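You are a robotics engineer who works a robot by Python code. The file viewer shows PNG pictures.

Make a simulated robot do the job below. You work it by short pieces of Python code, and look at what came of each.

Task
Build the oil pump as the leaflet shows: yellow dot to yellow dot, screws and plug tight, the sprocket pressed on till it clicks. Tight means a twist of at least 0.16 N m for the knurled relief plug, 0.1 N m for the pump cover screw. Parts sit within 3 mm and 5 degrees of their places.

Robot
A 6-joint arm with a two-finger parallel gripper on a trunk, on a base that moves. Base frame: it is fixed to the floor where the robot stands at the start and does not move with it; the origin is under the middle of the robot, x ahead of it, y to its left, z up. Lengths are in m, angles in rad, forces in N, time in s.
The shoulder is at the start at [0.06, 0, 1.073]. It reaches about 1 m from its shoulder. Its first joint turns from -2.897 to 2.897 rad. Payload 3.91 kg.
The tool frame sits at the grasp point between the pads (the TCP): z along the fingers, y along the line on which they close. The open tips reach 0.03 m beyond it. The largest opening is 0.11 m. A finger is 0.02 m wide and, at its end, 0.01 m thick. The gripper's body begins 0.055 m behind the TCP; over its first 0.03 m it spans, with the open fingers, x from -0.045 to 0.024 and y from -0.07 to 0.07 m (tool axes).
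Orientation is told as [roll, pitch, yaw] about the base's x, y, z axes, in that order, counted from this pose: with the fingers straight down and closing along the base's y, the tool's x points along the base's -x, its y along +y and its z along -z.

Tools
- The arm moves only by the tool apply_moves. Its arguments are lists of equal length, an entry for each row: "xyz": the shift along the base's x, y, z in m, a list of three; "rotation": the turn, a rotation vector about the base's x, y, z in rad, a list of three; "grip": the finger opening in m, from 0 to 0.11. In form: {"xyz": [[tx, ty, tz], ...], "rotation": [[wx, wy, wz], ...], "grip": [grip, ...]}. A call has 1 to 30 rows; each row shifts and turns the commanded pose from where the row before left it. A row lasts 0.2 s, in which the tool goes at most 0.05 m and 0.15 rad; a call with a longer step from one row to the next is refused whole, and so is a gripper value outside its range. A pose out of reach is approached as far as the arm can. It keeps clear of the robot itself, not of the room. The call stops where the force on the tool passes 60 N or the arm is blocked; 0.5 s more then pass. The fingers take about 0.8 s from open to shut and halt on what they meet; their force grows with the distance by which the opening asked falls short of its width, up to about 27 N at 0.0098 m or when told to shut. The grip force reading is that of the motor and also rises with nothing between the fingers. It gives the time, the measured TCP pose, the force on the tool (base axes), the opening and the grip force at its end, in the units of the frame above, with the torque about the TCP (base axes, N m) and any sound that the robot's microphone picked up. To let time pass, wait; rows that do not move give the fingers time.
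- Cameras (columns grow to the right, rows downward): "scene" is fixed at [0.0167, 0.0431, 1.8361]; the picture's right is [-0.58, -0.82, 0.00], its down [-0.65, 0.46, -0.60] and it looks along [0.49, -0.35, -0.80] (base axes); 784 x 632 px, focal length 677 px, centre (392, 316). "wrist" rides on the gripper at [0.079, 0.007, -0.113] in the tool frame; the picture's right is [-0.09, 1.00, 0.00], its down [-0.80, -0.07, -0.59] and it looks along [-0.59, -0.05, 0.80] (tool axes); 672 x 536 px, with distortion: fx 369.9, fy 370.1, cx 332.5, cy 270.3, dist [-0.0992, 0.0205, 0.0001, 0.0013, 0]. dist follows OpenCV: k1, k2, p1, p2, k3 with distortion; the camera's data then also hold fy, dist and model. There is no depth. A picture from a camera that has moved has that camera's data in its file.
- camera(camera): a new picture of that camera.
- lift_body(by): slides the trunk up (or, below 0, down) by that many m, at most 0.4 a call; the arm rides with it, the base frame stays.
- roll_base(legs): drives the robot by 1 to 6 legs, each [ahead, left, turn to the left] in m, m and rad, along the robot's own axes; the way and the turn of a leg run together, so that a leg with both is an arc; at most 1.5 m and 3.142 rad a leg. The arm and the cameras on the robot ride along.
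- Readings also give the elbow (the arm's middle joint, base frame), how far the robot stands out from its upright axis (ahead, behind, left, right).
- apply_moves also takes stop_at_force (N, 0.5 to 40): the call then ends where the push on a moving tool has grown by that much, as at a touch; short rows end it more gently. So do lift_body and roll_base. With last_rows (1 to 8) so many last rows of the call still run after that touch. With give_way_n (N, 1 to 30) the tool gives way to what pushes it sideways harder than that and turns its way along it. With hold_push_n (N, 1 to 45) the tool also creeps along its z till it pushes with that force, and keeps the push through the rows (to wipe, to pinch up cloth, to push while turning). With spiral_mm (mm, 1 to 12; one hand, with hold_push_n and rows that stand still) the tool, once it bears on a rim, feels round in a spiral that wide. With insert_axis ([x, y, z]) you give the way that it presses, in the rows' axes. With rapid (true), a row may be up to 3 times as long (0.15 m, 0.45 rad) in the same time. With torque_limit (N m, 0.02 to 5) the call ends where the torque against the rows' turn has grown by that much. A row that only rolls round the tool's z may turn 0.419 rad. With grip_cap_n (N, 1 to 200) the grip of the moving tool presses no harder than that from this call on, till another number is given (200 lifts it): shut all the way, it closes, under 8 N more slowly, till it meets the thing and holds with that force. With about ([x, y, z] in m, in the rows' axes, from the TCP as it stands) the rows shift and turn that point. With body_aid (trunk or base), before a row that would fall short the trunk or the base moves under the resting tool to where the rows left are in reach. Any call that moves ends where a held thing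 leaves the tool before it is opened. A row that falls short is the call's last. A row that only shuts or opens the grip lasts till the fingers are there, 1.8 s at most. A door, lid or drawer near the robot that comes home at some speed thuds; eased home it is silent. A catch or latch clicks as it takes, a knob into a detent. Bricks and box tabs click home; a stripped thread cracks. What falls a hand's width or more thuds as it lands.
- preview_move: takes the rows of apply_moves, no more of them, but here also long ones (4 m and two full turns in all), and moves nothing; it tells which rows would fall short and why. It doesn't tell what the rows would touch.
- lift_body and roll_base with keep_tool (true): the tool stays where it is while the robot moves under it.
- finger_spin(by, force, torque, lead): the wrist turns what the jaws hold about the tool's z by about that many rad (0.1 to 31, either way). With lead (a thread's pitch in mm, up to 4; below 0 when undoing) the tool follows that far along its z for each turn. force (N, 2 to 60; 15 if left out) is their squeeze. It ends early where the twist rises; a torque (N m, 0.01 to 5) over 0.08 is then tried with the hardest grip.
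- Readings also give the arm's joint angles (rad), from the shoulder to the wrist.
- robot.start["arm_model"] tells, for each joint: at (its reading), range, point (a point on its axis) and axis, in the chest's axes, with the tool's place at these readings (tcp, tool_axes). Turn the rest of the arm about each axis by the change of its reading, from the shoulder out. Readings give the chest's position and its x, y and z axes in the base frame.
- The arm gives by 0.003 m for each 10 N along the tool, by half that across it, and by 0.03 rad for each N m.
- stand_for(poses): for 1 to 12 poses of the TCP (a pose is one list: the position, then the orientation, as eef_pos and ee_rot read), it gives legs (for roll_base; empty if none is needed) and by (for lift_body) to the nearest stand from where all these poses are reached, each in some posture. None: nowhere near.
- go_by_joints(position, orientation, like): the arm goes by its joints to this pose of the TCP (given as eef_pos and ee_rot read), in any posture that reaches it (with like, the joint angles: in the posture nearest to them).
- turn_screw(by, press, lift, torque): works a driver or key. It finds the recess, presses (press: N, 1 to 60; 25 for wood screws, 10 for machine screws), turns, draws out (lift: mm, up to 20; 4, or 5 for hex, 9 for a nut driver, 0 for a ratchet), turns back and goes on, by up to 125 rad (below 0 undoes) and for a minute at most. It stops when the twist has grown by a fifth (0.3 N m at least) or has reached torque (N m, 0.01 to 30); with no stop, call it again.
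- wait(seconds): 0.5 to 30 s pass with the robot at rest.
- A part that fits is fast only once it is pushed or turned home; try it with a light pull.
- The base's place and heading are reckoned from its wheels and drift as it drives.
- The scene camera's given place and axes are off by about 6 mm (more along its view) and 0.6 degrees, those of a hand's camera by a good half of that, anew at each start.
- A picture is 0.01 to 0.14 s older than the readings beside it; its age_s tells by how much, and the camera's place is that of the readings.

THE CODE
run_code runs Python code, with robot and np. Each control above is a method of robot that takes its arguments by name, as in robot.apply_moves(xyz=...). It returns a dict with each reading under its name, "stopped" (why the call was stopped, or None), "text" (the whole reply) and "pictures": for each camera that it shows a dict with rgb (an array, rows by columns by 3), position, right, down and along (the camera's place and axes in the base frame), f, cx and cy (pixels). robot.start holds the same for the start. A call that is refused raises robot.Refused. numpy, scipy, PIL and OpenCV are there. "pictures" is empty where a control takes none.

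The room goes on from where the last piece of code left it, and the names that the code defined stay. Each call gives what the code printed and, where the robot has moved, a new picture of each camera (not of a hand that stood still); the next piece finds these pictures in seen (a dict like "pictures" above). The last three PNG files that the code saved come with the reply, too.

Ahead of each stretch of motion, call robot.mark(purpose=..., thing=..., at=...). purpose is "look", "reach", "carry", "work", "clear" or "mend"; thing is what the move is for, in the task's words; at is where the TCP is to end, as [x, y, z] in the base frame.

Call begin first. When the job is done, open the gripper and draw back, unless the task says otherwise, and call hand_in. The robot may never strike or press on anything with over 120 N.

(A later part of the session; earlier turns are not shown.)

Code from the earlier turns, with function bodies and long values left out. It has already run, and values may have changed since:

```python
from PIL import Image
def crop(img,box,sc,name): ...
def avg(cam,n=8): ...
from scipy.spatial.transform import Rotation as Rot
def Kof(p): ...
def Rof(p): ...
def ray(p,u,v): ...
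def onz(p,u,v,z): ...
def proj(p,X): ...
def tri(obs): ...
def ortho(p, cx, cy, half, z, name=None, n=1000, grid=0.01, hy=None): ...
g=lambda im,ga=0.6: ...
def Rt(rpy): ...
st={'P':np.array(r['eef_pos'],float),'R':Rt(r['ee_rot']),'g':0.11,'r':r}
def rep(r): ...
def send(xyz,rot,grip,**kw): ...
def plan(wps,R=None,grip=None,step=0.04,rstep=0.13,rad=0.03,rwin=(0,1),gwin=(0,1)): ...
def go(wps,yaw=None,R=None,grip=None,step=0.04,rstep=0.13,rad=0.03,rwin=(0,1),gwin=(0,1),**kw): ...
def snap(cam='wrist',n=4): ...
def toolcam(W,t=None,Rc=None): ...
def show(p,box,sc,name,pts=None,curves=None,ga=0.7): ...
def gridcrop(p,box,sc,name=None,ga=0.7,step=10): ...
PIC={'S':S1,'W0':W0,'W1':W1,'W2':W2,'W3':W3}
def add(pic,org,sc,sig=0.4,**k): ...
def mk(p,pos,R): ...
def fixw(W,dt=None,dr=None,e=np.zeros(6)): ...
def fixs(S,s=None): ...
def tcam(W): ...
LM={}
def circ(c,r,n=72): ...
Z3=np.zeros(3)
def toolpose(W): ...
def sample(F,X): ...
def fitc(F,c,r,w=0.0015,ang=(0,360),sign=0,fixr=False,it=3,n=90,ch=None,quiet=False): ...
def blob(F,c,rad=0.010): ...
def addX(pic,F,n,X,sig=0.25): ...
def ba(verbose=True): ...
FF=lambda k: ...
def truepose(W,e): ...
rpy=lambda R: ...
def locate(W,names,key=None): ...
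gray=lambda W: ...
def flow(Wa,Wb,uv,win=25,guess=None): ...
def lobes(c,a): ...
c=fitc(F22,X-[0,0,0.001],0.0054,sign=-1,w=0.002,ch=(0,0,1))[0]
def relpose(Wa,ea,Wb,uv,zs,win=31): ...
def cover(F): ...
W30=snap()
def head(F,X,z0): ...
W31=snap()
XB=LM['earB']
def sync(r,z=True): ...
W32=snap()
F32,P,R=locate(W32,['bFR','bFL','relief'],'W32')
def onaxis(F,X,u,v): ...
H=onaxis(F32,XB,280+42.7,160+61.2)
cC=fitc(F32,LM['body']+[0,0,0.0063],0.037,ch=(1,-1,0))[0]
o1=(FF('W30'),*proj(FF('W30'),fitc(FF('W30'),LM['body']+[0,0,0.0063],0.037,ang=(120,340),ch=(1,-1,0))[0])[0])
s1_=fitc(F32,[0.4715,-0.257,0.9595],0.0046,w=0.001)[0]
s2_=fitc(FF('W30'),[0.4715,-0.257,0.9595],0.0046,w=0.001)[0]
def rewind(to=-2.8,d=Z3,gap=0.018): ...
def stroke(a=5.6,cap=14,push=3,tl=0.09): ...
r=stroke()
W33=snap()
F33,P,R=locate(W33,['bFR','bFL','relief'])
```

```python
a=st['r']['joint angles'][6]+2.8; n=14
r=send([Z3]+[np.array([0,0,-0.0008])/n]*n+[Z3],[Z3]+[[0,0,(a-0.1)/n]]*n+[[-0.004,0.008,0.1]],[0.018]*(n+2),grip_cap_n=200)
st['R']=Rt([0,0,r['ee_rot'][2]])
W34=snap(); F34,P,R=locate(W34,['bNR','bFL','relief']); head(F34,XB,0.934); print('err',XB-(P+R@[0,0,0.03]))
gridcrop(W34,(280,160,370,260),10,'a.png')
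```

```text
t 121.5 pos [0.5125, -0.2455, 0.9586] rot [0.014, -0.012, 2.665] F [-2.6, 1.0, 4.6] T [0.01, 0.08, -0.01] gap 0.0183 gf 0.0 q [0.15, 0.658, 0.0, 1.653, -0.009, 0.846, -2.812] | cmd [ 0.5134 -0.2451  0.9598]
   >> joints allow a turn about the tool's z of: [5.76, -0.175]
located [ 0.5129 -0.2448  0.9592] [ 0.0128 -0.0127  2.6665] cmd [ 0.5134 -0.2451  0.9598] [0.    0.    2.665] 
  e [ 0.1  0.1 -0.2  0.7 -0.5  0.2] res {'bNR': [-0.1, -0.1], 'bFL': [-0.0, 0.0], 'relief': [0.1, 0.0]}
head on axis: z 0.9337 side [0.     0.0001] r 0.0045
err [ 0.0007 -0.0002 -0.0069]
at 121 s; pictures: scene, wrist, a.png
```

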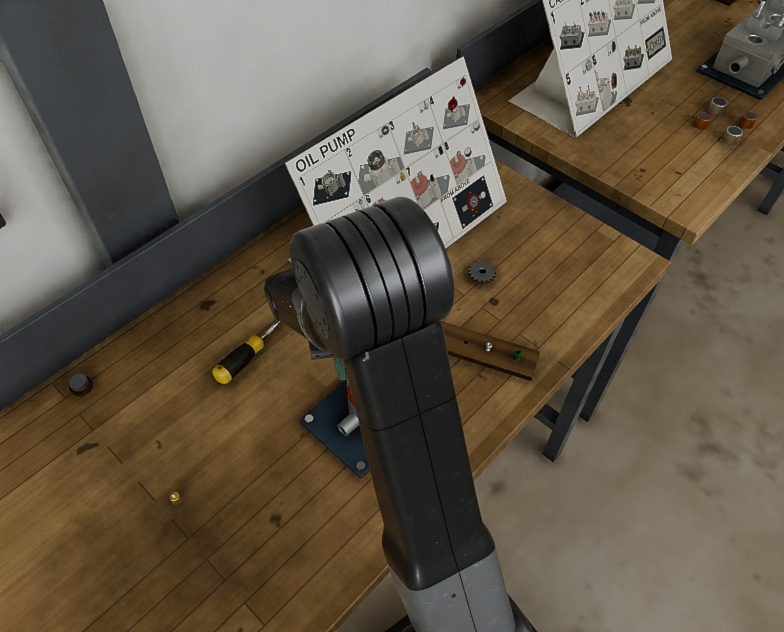

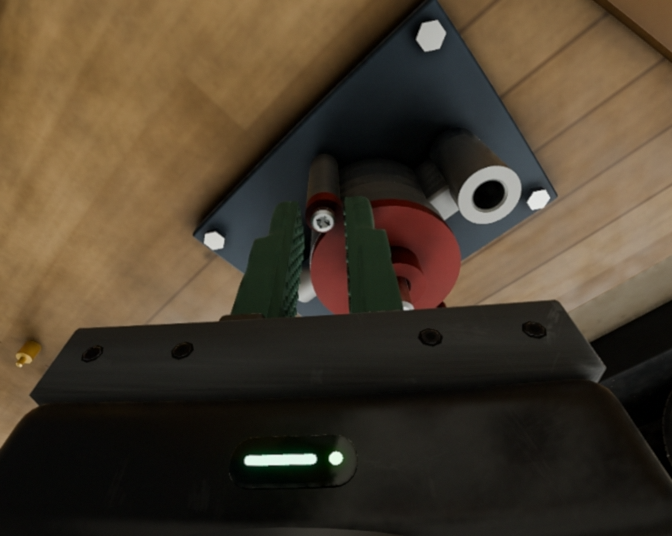

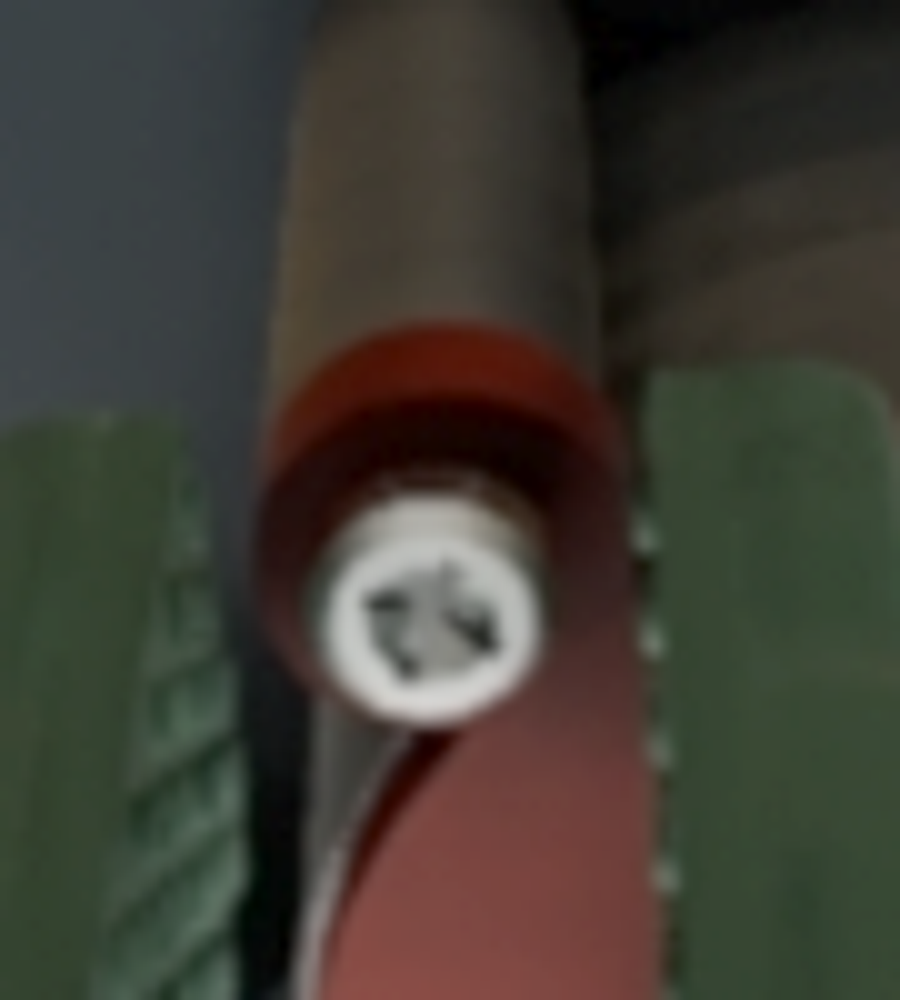

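```python
r=send([[0.0003,-0.0001,0.0006],Z3],[[-0.011,0.011,0],Z3],[0.018,0])
W35=snap(); F35,P,R=locate(W35,['bNR','bFL','relief']); head(F35,XB,0.934); print('err',XB-(P+R@[0,0,0.03]))
```

```text
t 122.3 pos [0.513, -0.2451, 0.959] rot [0.026, -0.018, 2.66] F [-0.7, 0.2, 0.4] T [0.02, 0.0, 0.0] gap 0.0097 gf 27.1 q [0.143, 0.66, 0.0, 1.651, -0.024, 0.855, -2.789] | cmd [ 0.5137 -0.2452  0.9604]
   >> joints allow a turn about the tool's z of: [5.76, -0.175]
located [ 0.5134 -0.2446  0.9595] [ 0.0267 -0.0177  2.6608] cmd [ 0.5137 -0.2452  0.9604] [ 0.0148 -0.0047  2.665 ] 
  e [ 1.   0.9 -0.6  0.1 -0.7 -0.3] res {'bNR': [-0.0, -0.1], 'bFL': [-0.0, -0.0], 'relief': [0.0, 0.1]}
head on axis: z 0.9336 side [-0. -0.] r 0.0045
err [ 0.0005 -0.0002 -0.0072]
at 122 s; pictures: scene, wrist
```

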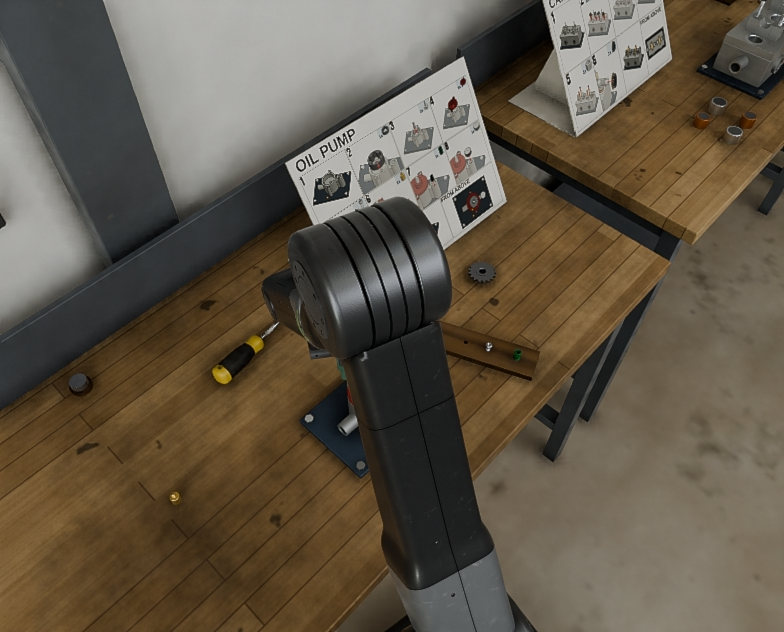

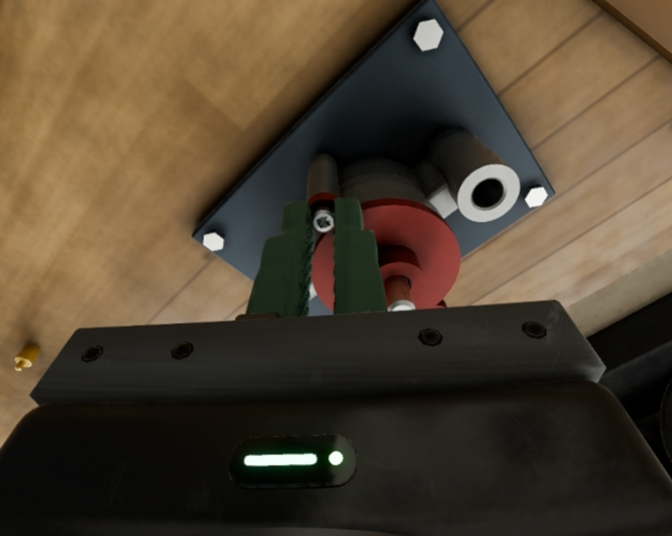

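```python
w=Rot.from_matrix(Rt([0,0,rpy(R)[2]])@R.T).as_rotvec(); print(w)
tip=R@[0,0,0.028]; d=tip-Rot.from_rotvec(w).apply(tip)
r=send([d],[w+[0,0,-0.1]],[0]); st['R']=Rt([0,0,r['ee_rot'][2]])
assert abs(r['ee_rot'][0])<0.012 and abs(r['ee_rot'][1])<0.012
r=send([Z3]*22,[[0,0,-0.25]]*22,[0]*22,torque_limit=0.17)
st['R']=Rt([0,0,r['ee_rot'][2]])
W36=snap(); gridcrop(W36,(280,160,370,260),10,'a.png')
```

```text
[ 0.0155 -0.028  -0.0002]
t 122.9 pos [0.5123, -0.2456, 0.959] rot [-0.001, 0.0, 2.565] F [-0.3, 2.1, -1.4] T [0.06, -0.04, -0.01] gap 0.0096 gf 27.3 q [0.155, 0.651, 0.0, 1.662, 0.003, 0.829, -2.723] | cmd [ 0.5129 -0.2456  0.9604]
   >> joints allow a turn about the tool's z of: [5.585, -0.175]
t 129.2 pos [0.5118, -0.2462, 0.9587] rot [0.001, 0.0, -2.936] F [-0.4, -1.0, 0.2] T [0.02, 0.01, 0.02] gap 0.0096 gf 27.1 q [0.155, 0.649, 0.0, 1.665, 0.0, 0.824, 2.78] | cmd [ 0.5129 -0.2456  0.9604]
   >> joints allow a turn about the tool's z of: [0.175, -5.76]
at 129 s; pictures: scene, wrist, a.png
```

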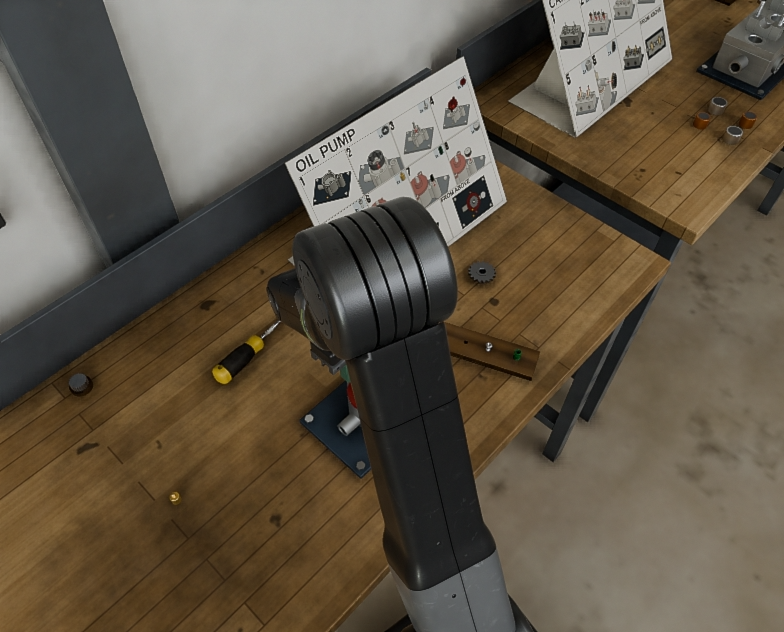

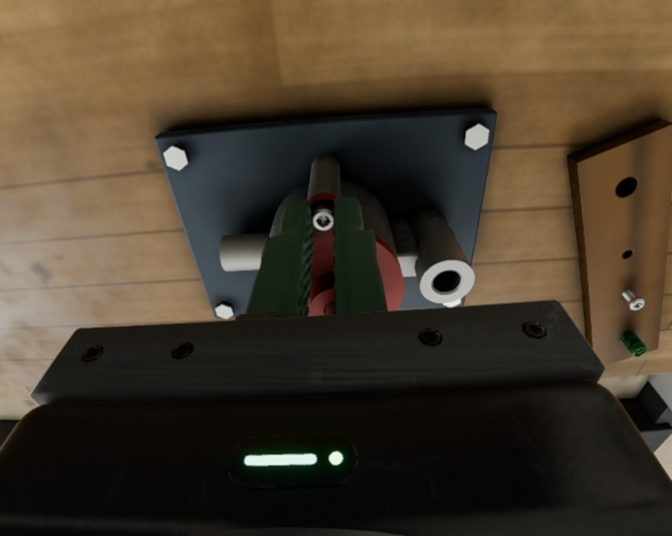

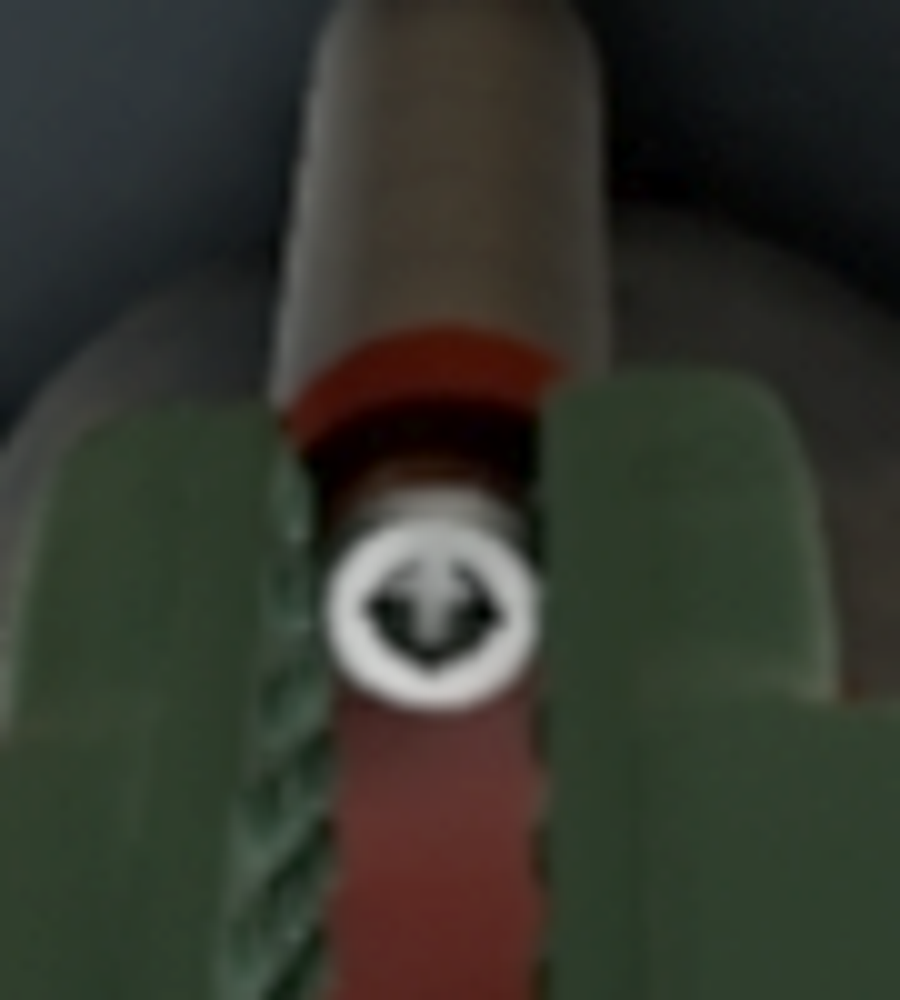

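```python
F36,P,R=locate(W36,['bFR','bFL','relief']); head(F36,XB,0.934); print('err',XB-(P+R@[0,0,0.03]))
Image.fromarray(np.vstack([np.hstack([gridcrop(W,(300,185,346,240),10,ga=0.5) for W in row]) for row in ((W30,W31,W33),(W34,W35,W36))])).save('a.png')
Image.fromarray(np.hstack([ortho(dict(F,rgb=g(F['rgb'],.5)),XB[0],XB[1],0.013,0.9288,n=470,grid=0.005) for F in (FF('W31'),F33,F36)])).save('b.png')
```

```text
located [ 0.5122 -0.2454  0.9596] [ 0.0022  0.0018 -2.9354] cmd [ 0.5129 -0.2456  0.9604] [ 0.     0.    -2.936] 
  e [ 1.   0.4  0.2 -0.7 -0.7 -0.4] res {'bFR': [0.1, -0.1], 'bFL': [0.0, -0.0], 'relief': [-0.1, 0.1]}
head on axis: z 0.9331 side [-0.  0.] r 0.0045
err [ 0.0008  0.0002 -0.0074]
at 129 s; pictures: a.png, b.png
```

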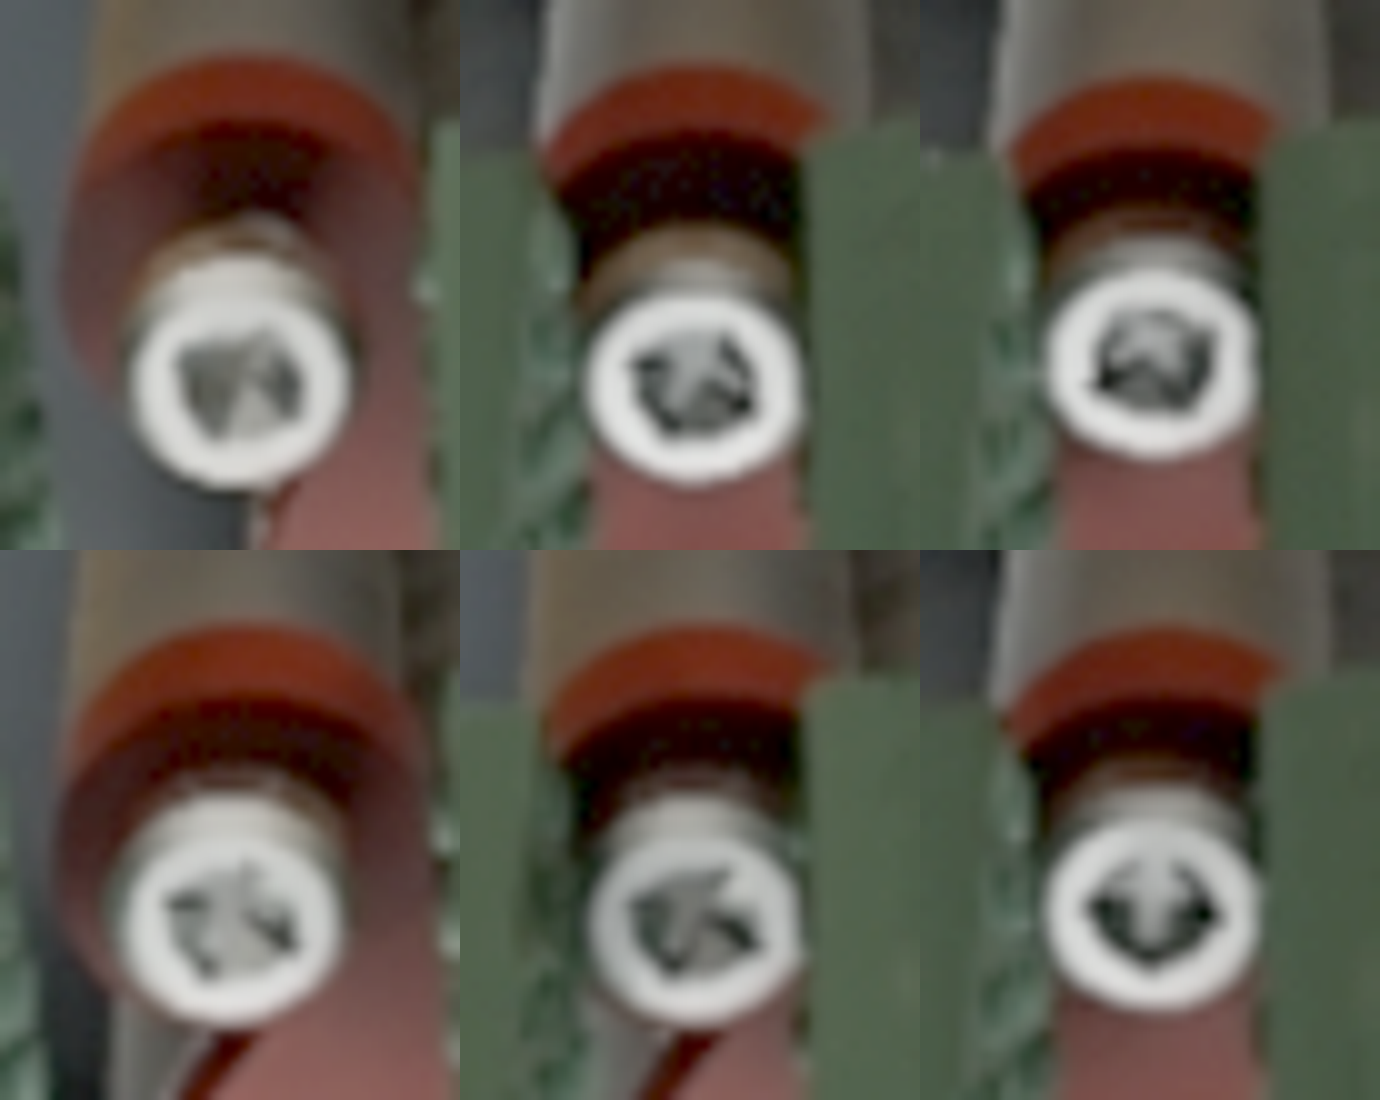

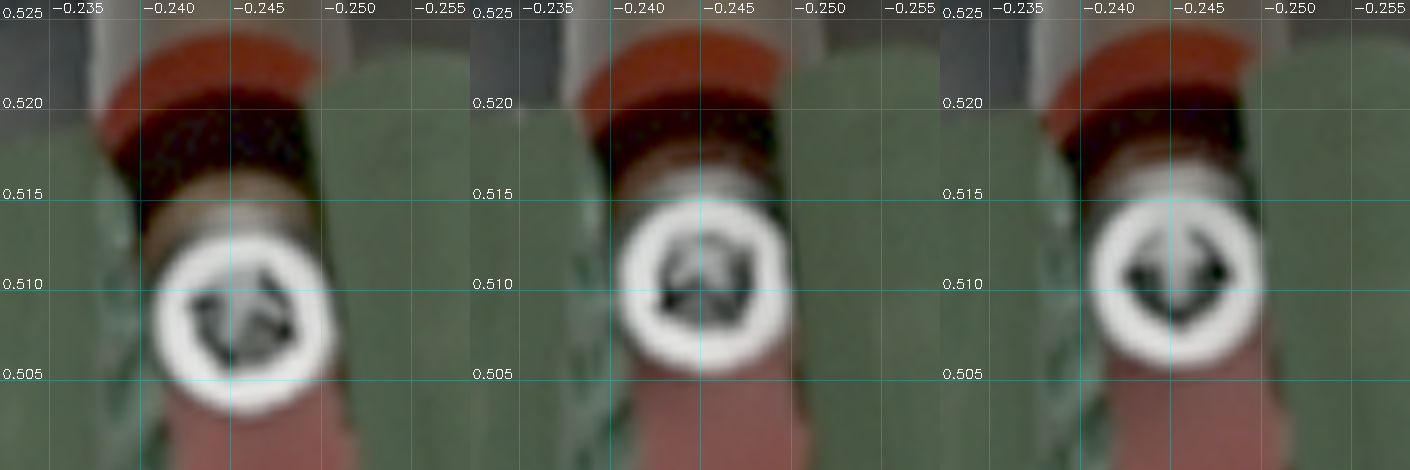

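```python
r=robot.finger_spin(by=2.0,force=27,torque=0.12,lead=0.2); sync(r,False)
W37=snap()
gridcrop(W37,(280,160,370,260),10,'a.png')
```

```text
t 142.1 pos [0.5125, -0.2458, 0.9594] rot [0.0, 0.007, -1.777] F [0.6, -0.2, -0.7] T [-0.01, -0.01, 0.01] gap 0.0172 gf 0.0 q [0.157, 0.651, 0.0, 1.658, 0.01, 0.831, 1.609] | cmd [ 0.5129 -0.2456  0.9604]
   >> mean force: [0.29, -0.2, 0.76]
   >> fingers rolled: 2.007
   >> strokes: 3
at 142 s; pictures: scene, wrist, a.png
```

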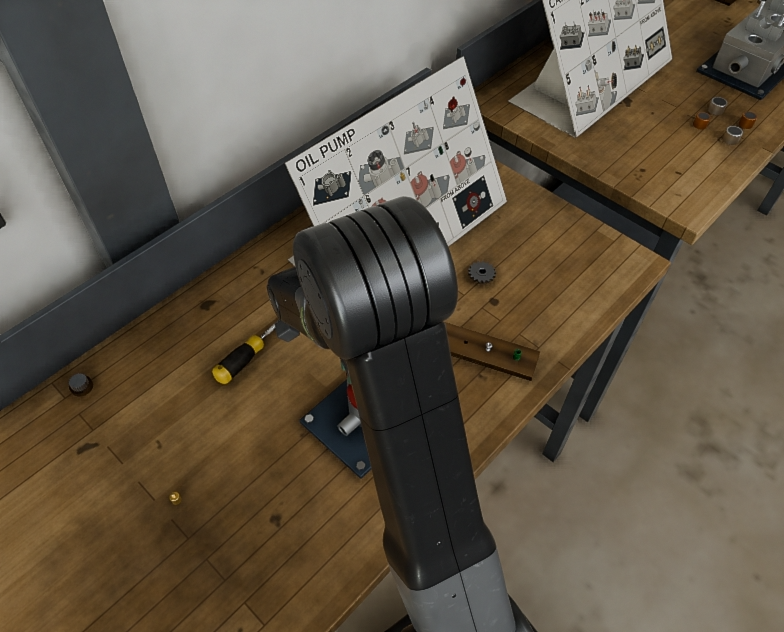

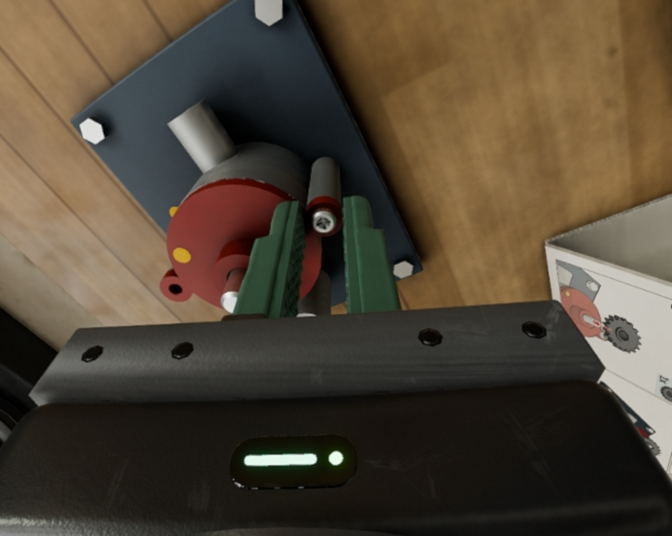

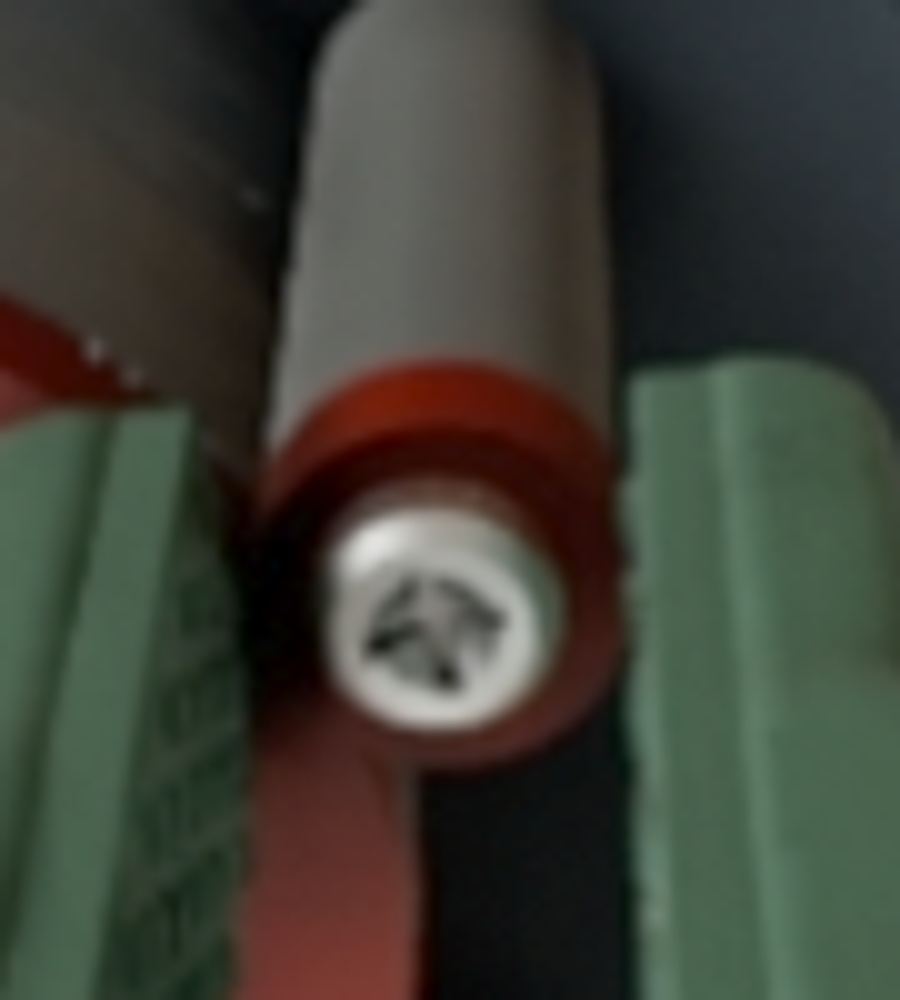

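```python
F37,P,R=locate(W37,['bFR','bNL']); H=head(F37,XB,0.933); print('err',XB-(P+R@[0,0,0.03]))
cA=fitc(F37,LM['earA']+[0,0,0.0066],0.0085,ang=(170,290),w=0.002,ch=(1,-1,0),fixr=True)[0]; print(cA-LM['earA'])
Image.fromarray(np.hstack([ortho(dict(F,rgb=g(F['rgb'],.6)),XB[0],XB[1],0.013,0.933,n=470,grid=0.005) for F in (F33,F36,F37)])).save('b.png')
show(F37,(150,140,370,320),6,'a.png',curves=[circ(LM['earB']+[0,0,0.0066],0.0085,36),circ(LM['earA']+[0,0,0.0066],0.0085,36),circ(LM['body']+[0,0,0.0066],0.037)])
gridcrop(W37,(540,230,672,460),5,'c.png')
```

```text
located [ 0.5133 -0.2451  0.9599] [ 0.0007  0.0074 -1.7746] cmd [ 0.5129 -0.2456  0.9604] [ 0.     0.    -1.777] 
  e [ 1.1  0.6  0.2  0.  -0.4 -0.3] res {'bFR': [0.0, 0.0], 'bNL': [-0.0, -0.0]}
head on axis: z 0.9332 side [ 0.0001 -0.    ] r 0.0045
err [-0.0003 -0.0004 -0.0076]
  circle [ 0.4275 -0.2621  0.9289] r 0.0085 inl 68 / 90
[-0.0002 -0.0004  0.0066]
at 142 s; pictures: b.png, a.png, c.png
```

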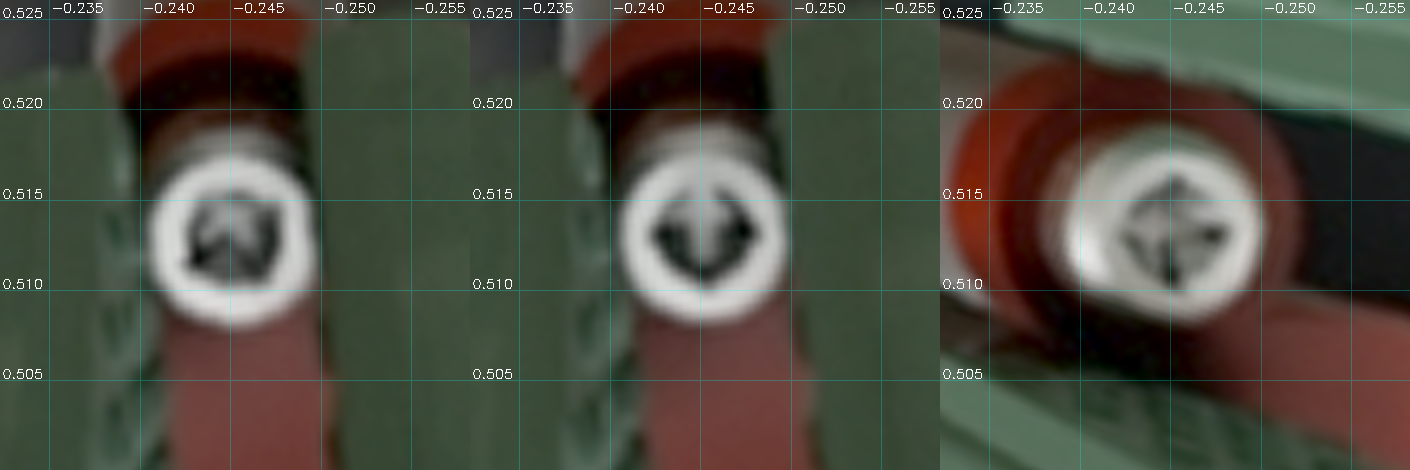

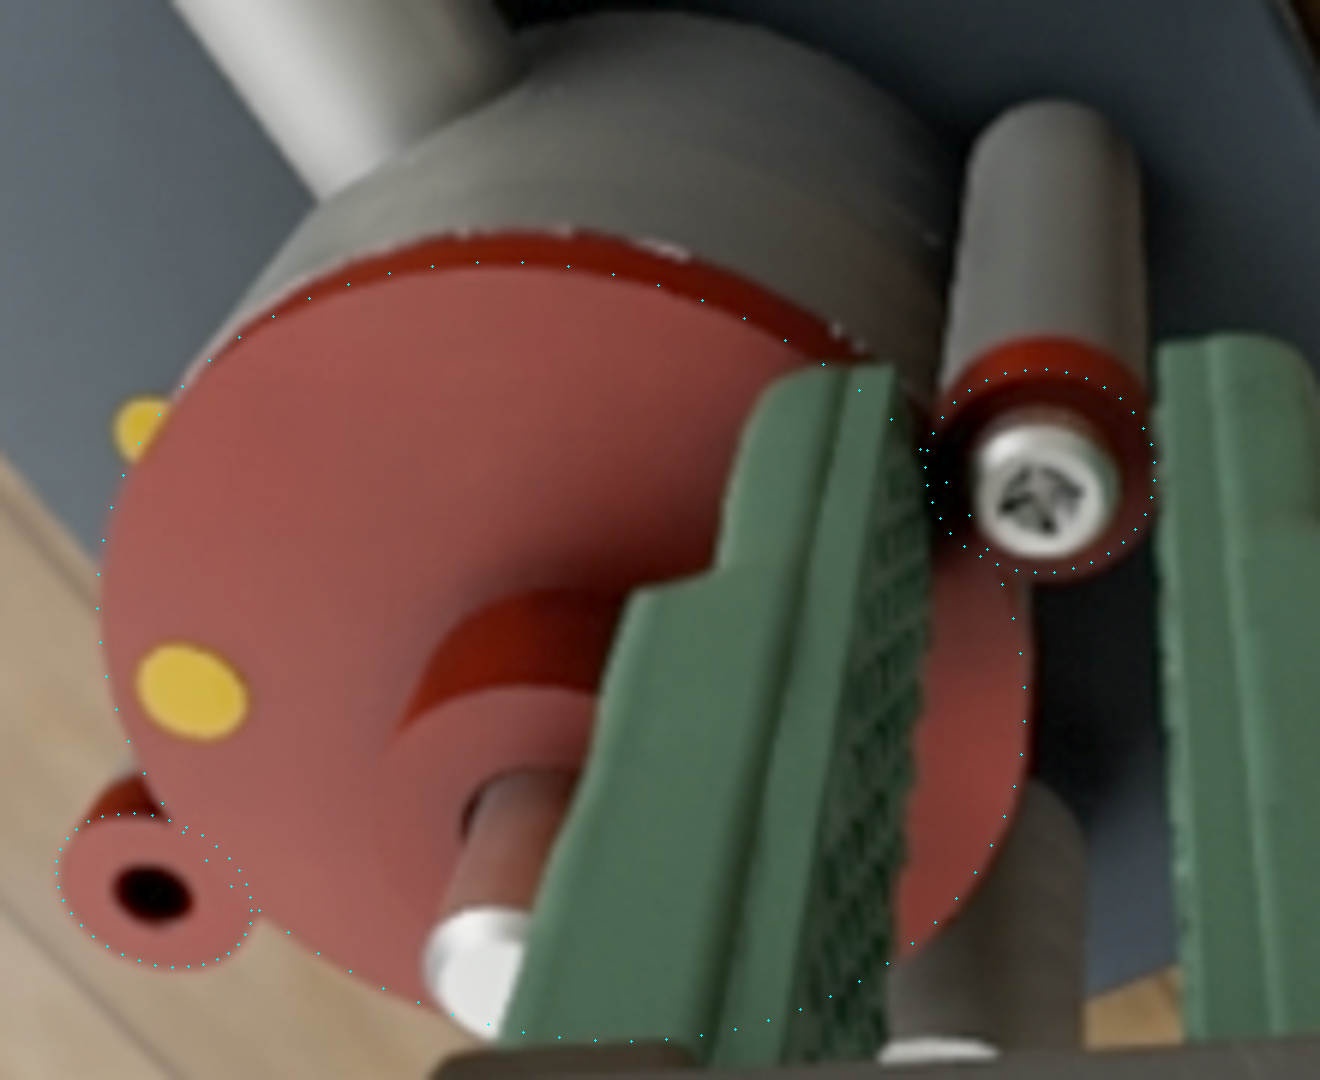

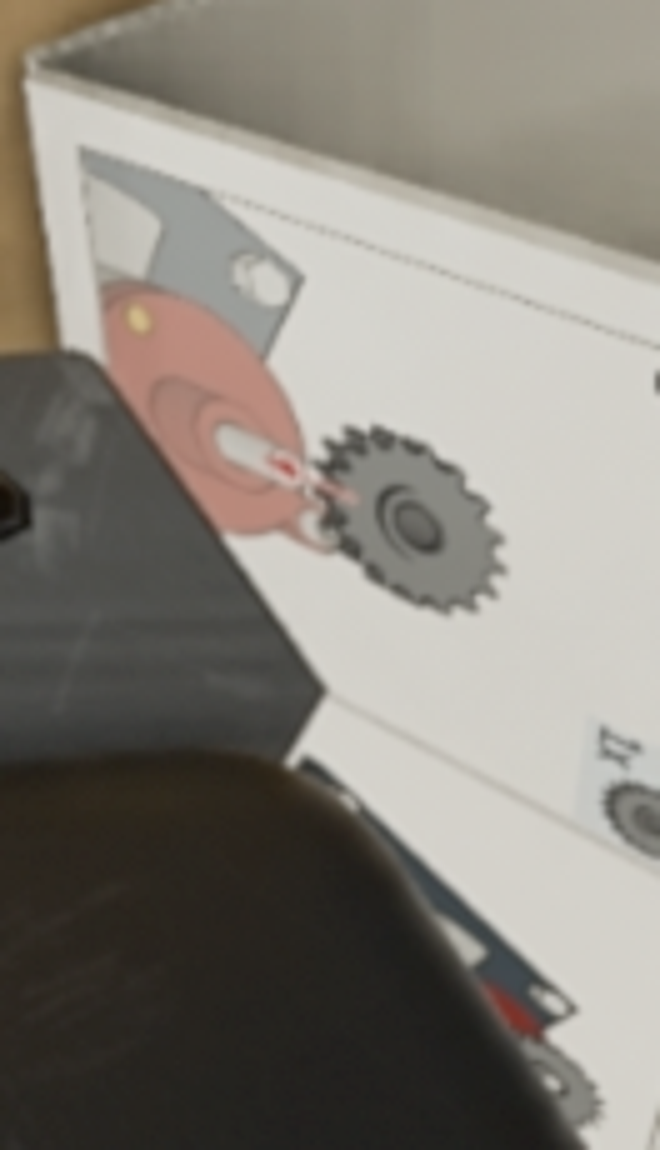

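```python
X=LM['s2']; print(X)
robot.mark(purpose='reach',thing='pump cover screw',at=[X[0],X[1],0.912])
st['P']=P.copy(); st['R']=R.copy(); st['g']=0.018
# level on the way up, then roll on the way across
w=Rot.from_matrix(Rt([0,0,rpy(R)[2]])@R.T).as_rotvec()*0.7
st['R']=Rt([0,0,rpy(R)[2]])
x,ww,gp=plan([[P[0],P[1],1.01],[0.52,-0.36,1.01],[X[0],X[1],0.97],[X[0],X[1],0.916]],Rt([0,0,0.6]),0.024,0.04,0.3,0.03,(0.15,0.9),(0.2,0.7))
ww[0]=ww[0]+w
r=send(x,ww,gp); st['R']=Rt([0,0,0.6])
W38=snap(); P,R=toolpose(W38); print(P,rpy(R))
F38=fixw(W38); c=fitc(F38,[X[0],X[1],0.885],0.0054,sign=-1,w=0.003,ch=(0,0,1))[0]; print('in tool',R.T@(c-P),'base',c-P)
show(F38,(260,150,390,270),9,'a.png',curves=[circ(c,0.0054,36)])
```

```text
[ 0.4487 -0.4811  0.8856]
Traceback (most recent call last):
  File "code60", line 10, in <module>
    r=send(x,ww,gp); st['R']=Rt([0,0,0.6])
  File "code10", line 10, in send
    r=robot.apply_moves(xyz=[list(map(float,x)) for x in xyz],rotation=[list(map(float,x)) for x in rot],grip=[float(x) for x in grip],**kw)
Refused: row 3 steps farther than a row can; nothing moved
at 142 s; pictures: scene, wrist
```

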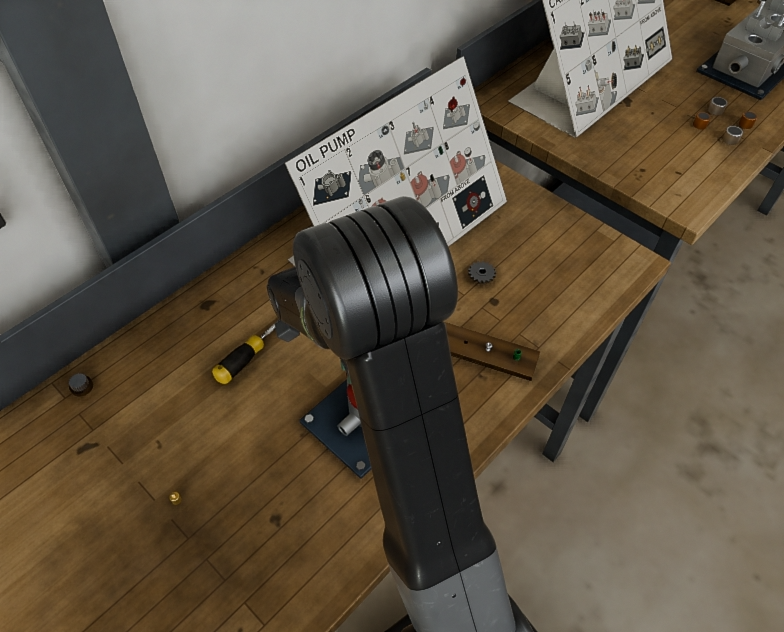

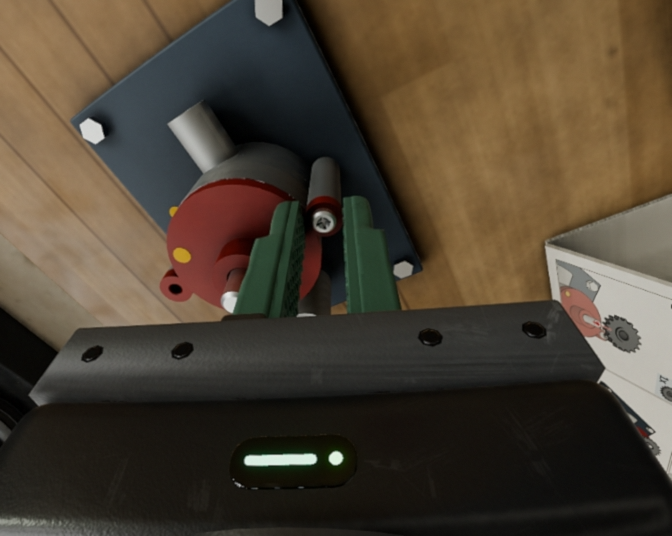

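```python
x,ww,gp=plan([[P[0],P[1],1.01],[0.52,-0.36,1.01],[X[0],X[1],0.97],[X[0],X[1],0.916]],Rt([0,0,0.2]),0.024,0.04,0.148,0.03,(0.05,0.98),(0.2,0.7))
ww[0]=ww[0]+w
r=send(x,ww,gp); st['R']=Rt([0,0,0.2])
W38=snap(); P,R=toolpose(W38); print(P,rpy(R))
F38=fixw(W38); c=fitc(F38,[X[0],X[1],0.885],0.0054,sign=-1,w=0.003,ch=(0,0,1))[0]; print('in tool',R.T@(c-P),'base',c-P)
show(F38,(260,150,390,270),9,'a.png',curves=[circ(c,0.0054,36)])
```

```text
t 146.3 pos [0.4494, -0.4814, 0.9167] rot [0.005, 0.001, 0.202] F [0.2, -0.9, 0.6] T [0.0, -0.03, 0.03] gap 0.023 gf 0.0 q [0.654, 0.838, 0.0, 1.454, 0.003, 0.855, -0.859] | cmd [ 0.4487 -0.4811  0.916 ]
   >> joints allow a turn about the tool's z of: [3.84, -2.094]
[ 0.4498 -0.4814  0.917 ] [0.0055 0.0022 0.2024]
  circle [ 0.4483 -0.4805  0.885 ] r 0.0053 inl 63 / 90
in tool [0.0012 0.001  0.032 ] base [-0.0015  0.0009 -0.032 ]
at 146 s; pictures: scene, wrist, a.png
```

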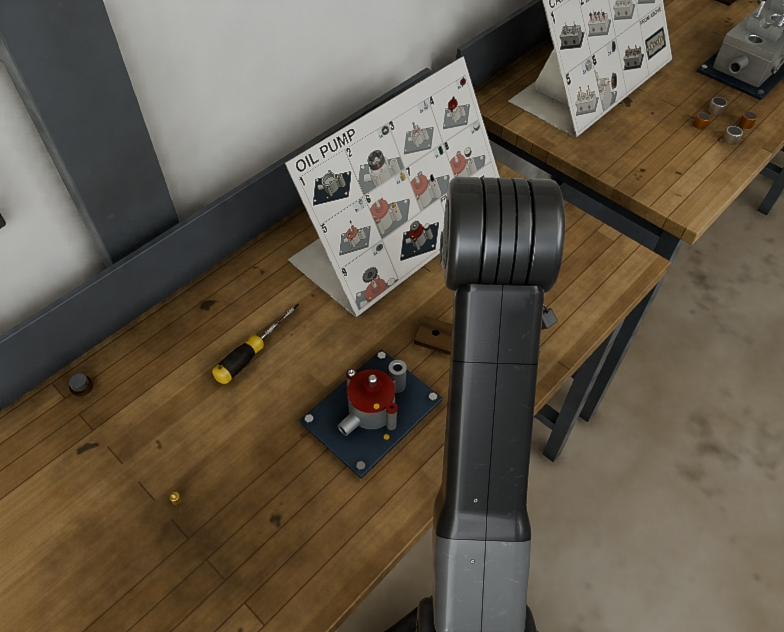

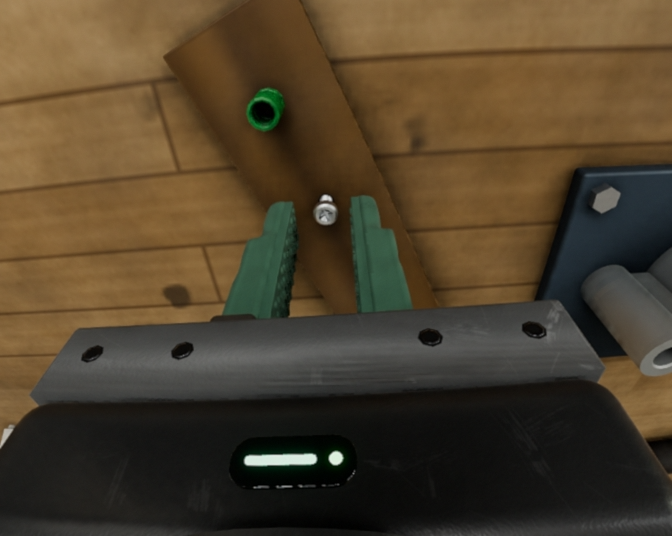

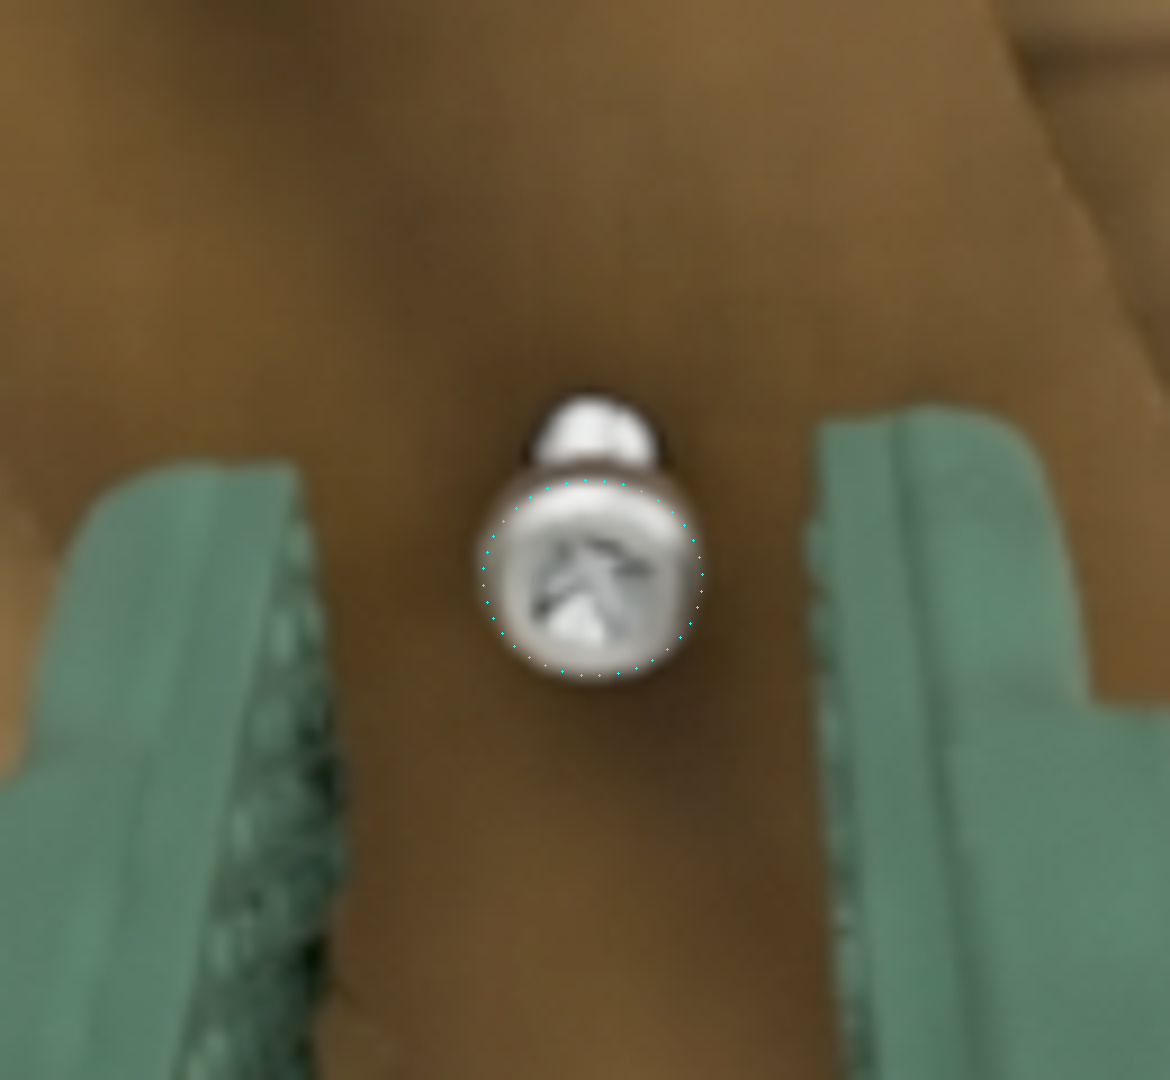

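```python
PIC['W38']=W38
add('W38',(260,150),9,0.3,s2=(592,593)); add('W38',(0,0),1,0.6,knot3=(177,296),T1=(202.5,246.5),spring=(263,112),bNR=(605.5,198.5))
r=send([[-0.0010,0.0006,-0.005],Z3],[Z3]*2,[0.018,0.0])
W39=snap()
assert 0.008<r['finger_gap']<0.012
XA=LM['earA']
robot.mark(purpose='carry',thing='pump cover screw',at=[XA[0],XA[1],0.963])
P=st['P']
r=go([[P[0],P[1],0.975],[0.425,-0.33,1.0],[XA[0],XA[1],1.0],[XA[0],XA[1],0.984]],yaw=1.7,step=0.035,rstep=0.148,rad=0.025,rwin=(0.08,0.97))
W40=snap(); F40,P,R=locate(W40,['bNR','dot','relief'])
Image.fromarray(np.hstack([gridcrop(W,(285,150,365,260),9) for W in (W39,W40)])).save('a.png')
```

```text
t 147.0 pos [0.4478, -0.4806, 0.9121] rot [0.006, 0.001, 0.201] F [0.5, 0.2, 1.1] T [0.02, 0.0, 0.01] gap 0.0097 gf 27.3 q [0.654, 0.843, 0.0, 1.461, 0.003, 0.843, -0.86] | cmd [ 0.4477 -0.4805  0.911 ]
   >> joints allow a turn about the tool's z of: [3.84, -2.094]
t 150.1 pos [0.4255, -0.2586, 0.9854] rot [0.001, -0.002, 1.702] F [0.1, 0.2, -0.9] T [-0.03, 0.0, -0.02] gap 0.0097 gf 26.9 q [0.229, 0.478, 0.0, 1.864, 0.002, 0.801, -1.932] | cmd [ 0.4277 -0.2617  0.984 ]
   >> joints allow a turn about the tool's z of: [4.887, -1.047]
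located [ 0.4278 -0.2593  0.9848] [ 0.0026 -0.006   1.7003] cmd [ 0.4277 -0.2617  0.984 ] [0.  0.  1.7] 
  e [ 1.7 -0.6 -0.7  2.8  1.3 -2.1] res {'bNR': [0.1, 3.9], 'dot': [0.2, -0.1], 'relief': [-0.4, -0.5]}
at 150 s; pictures: scene, wrist, a.png
```

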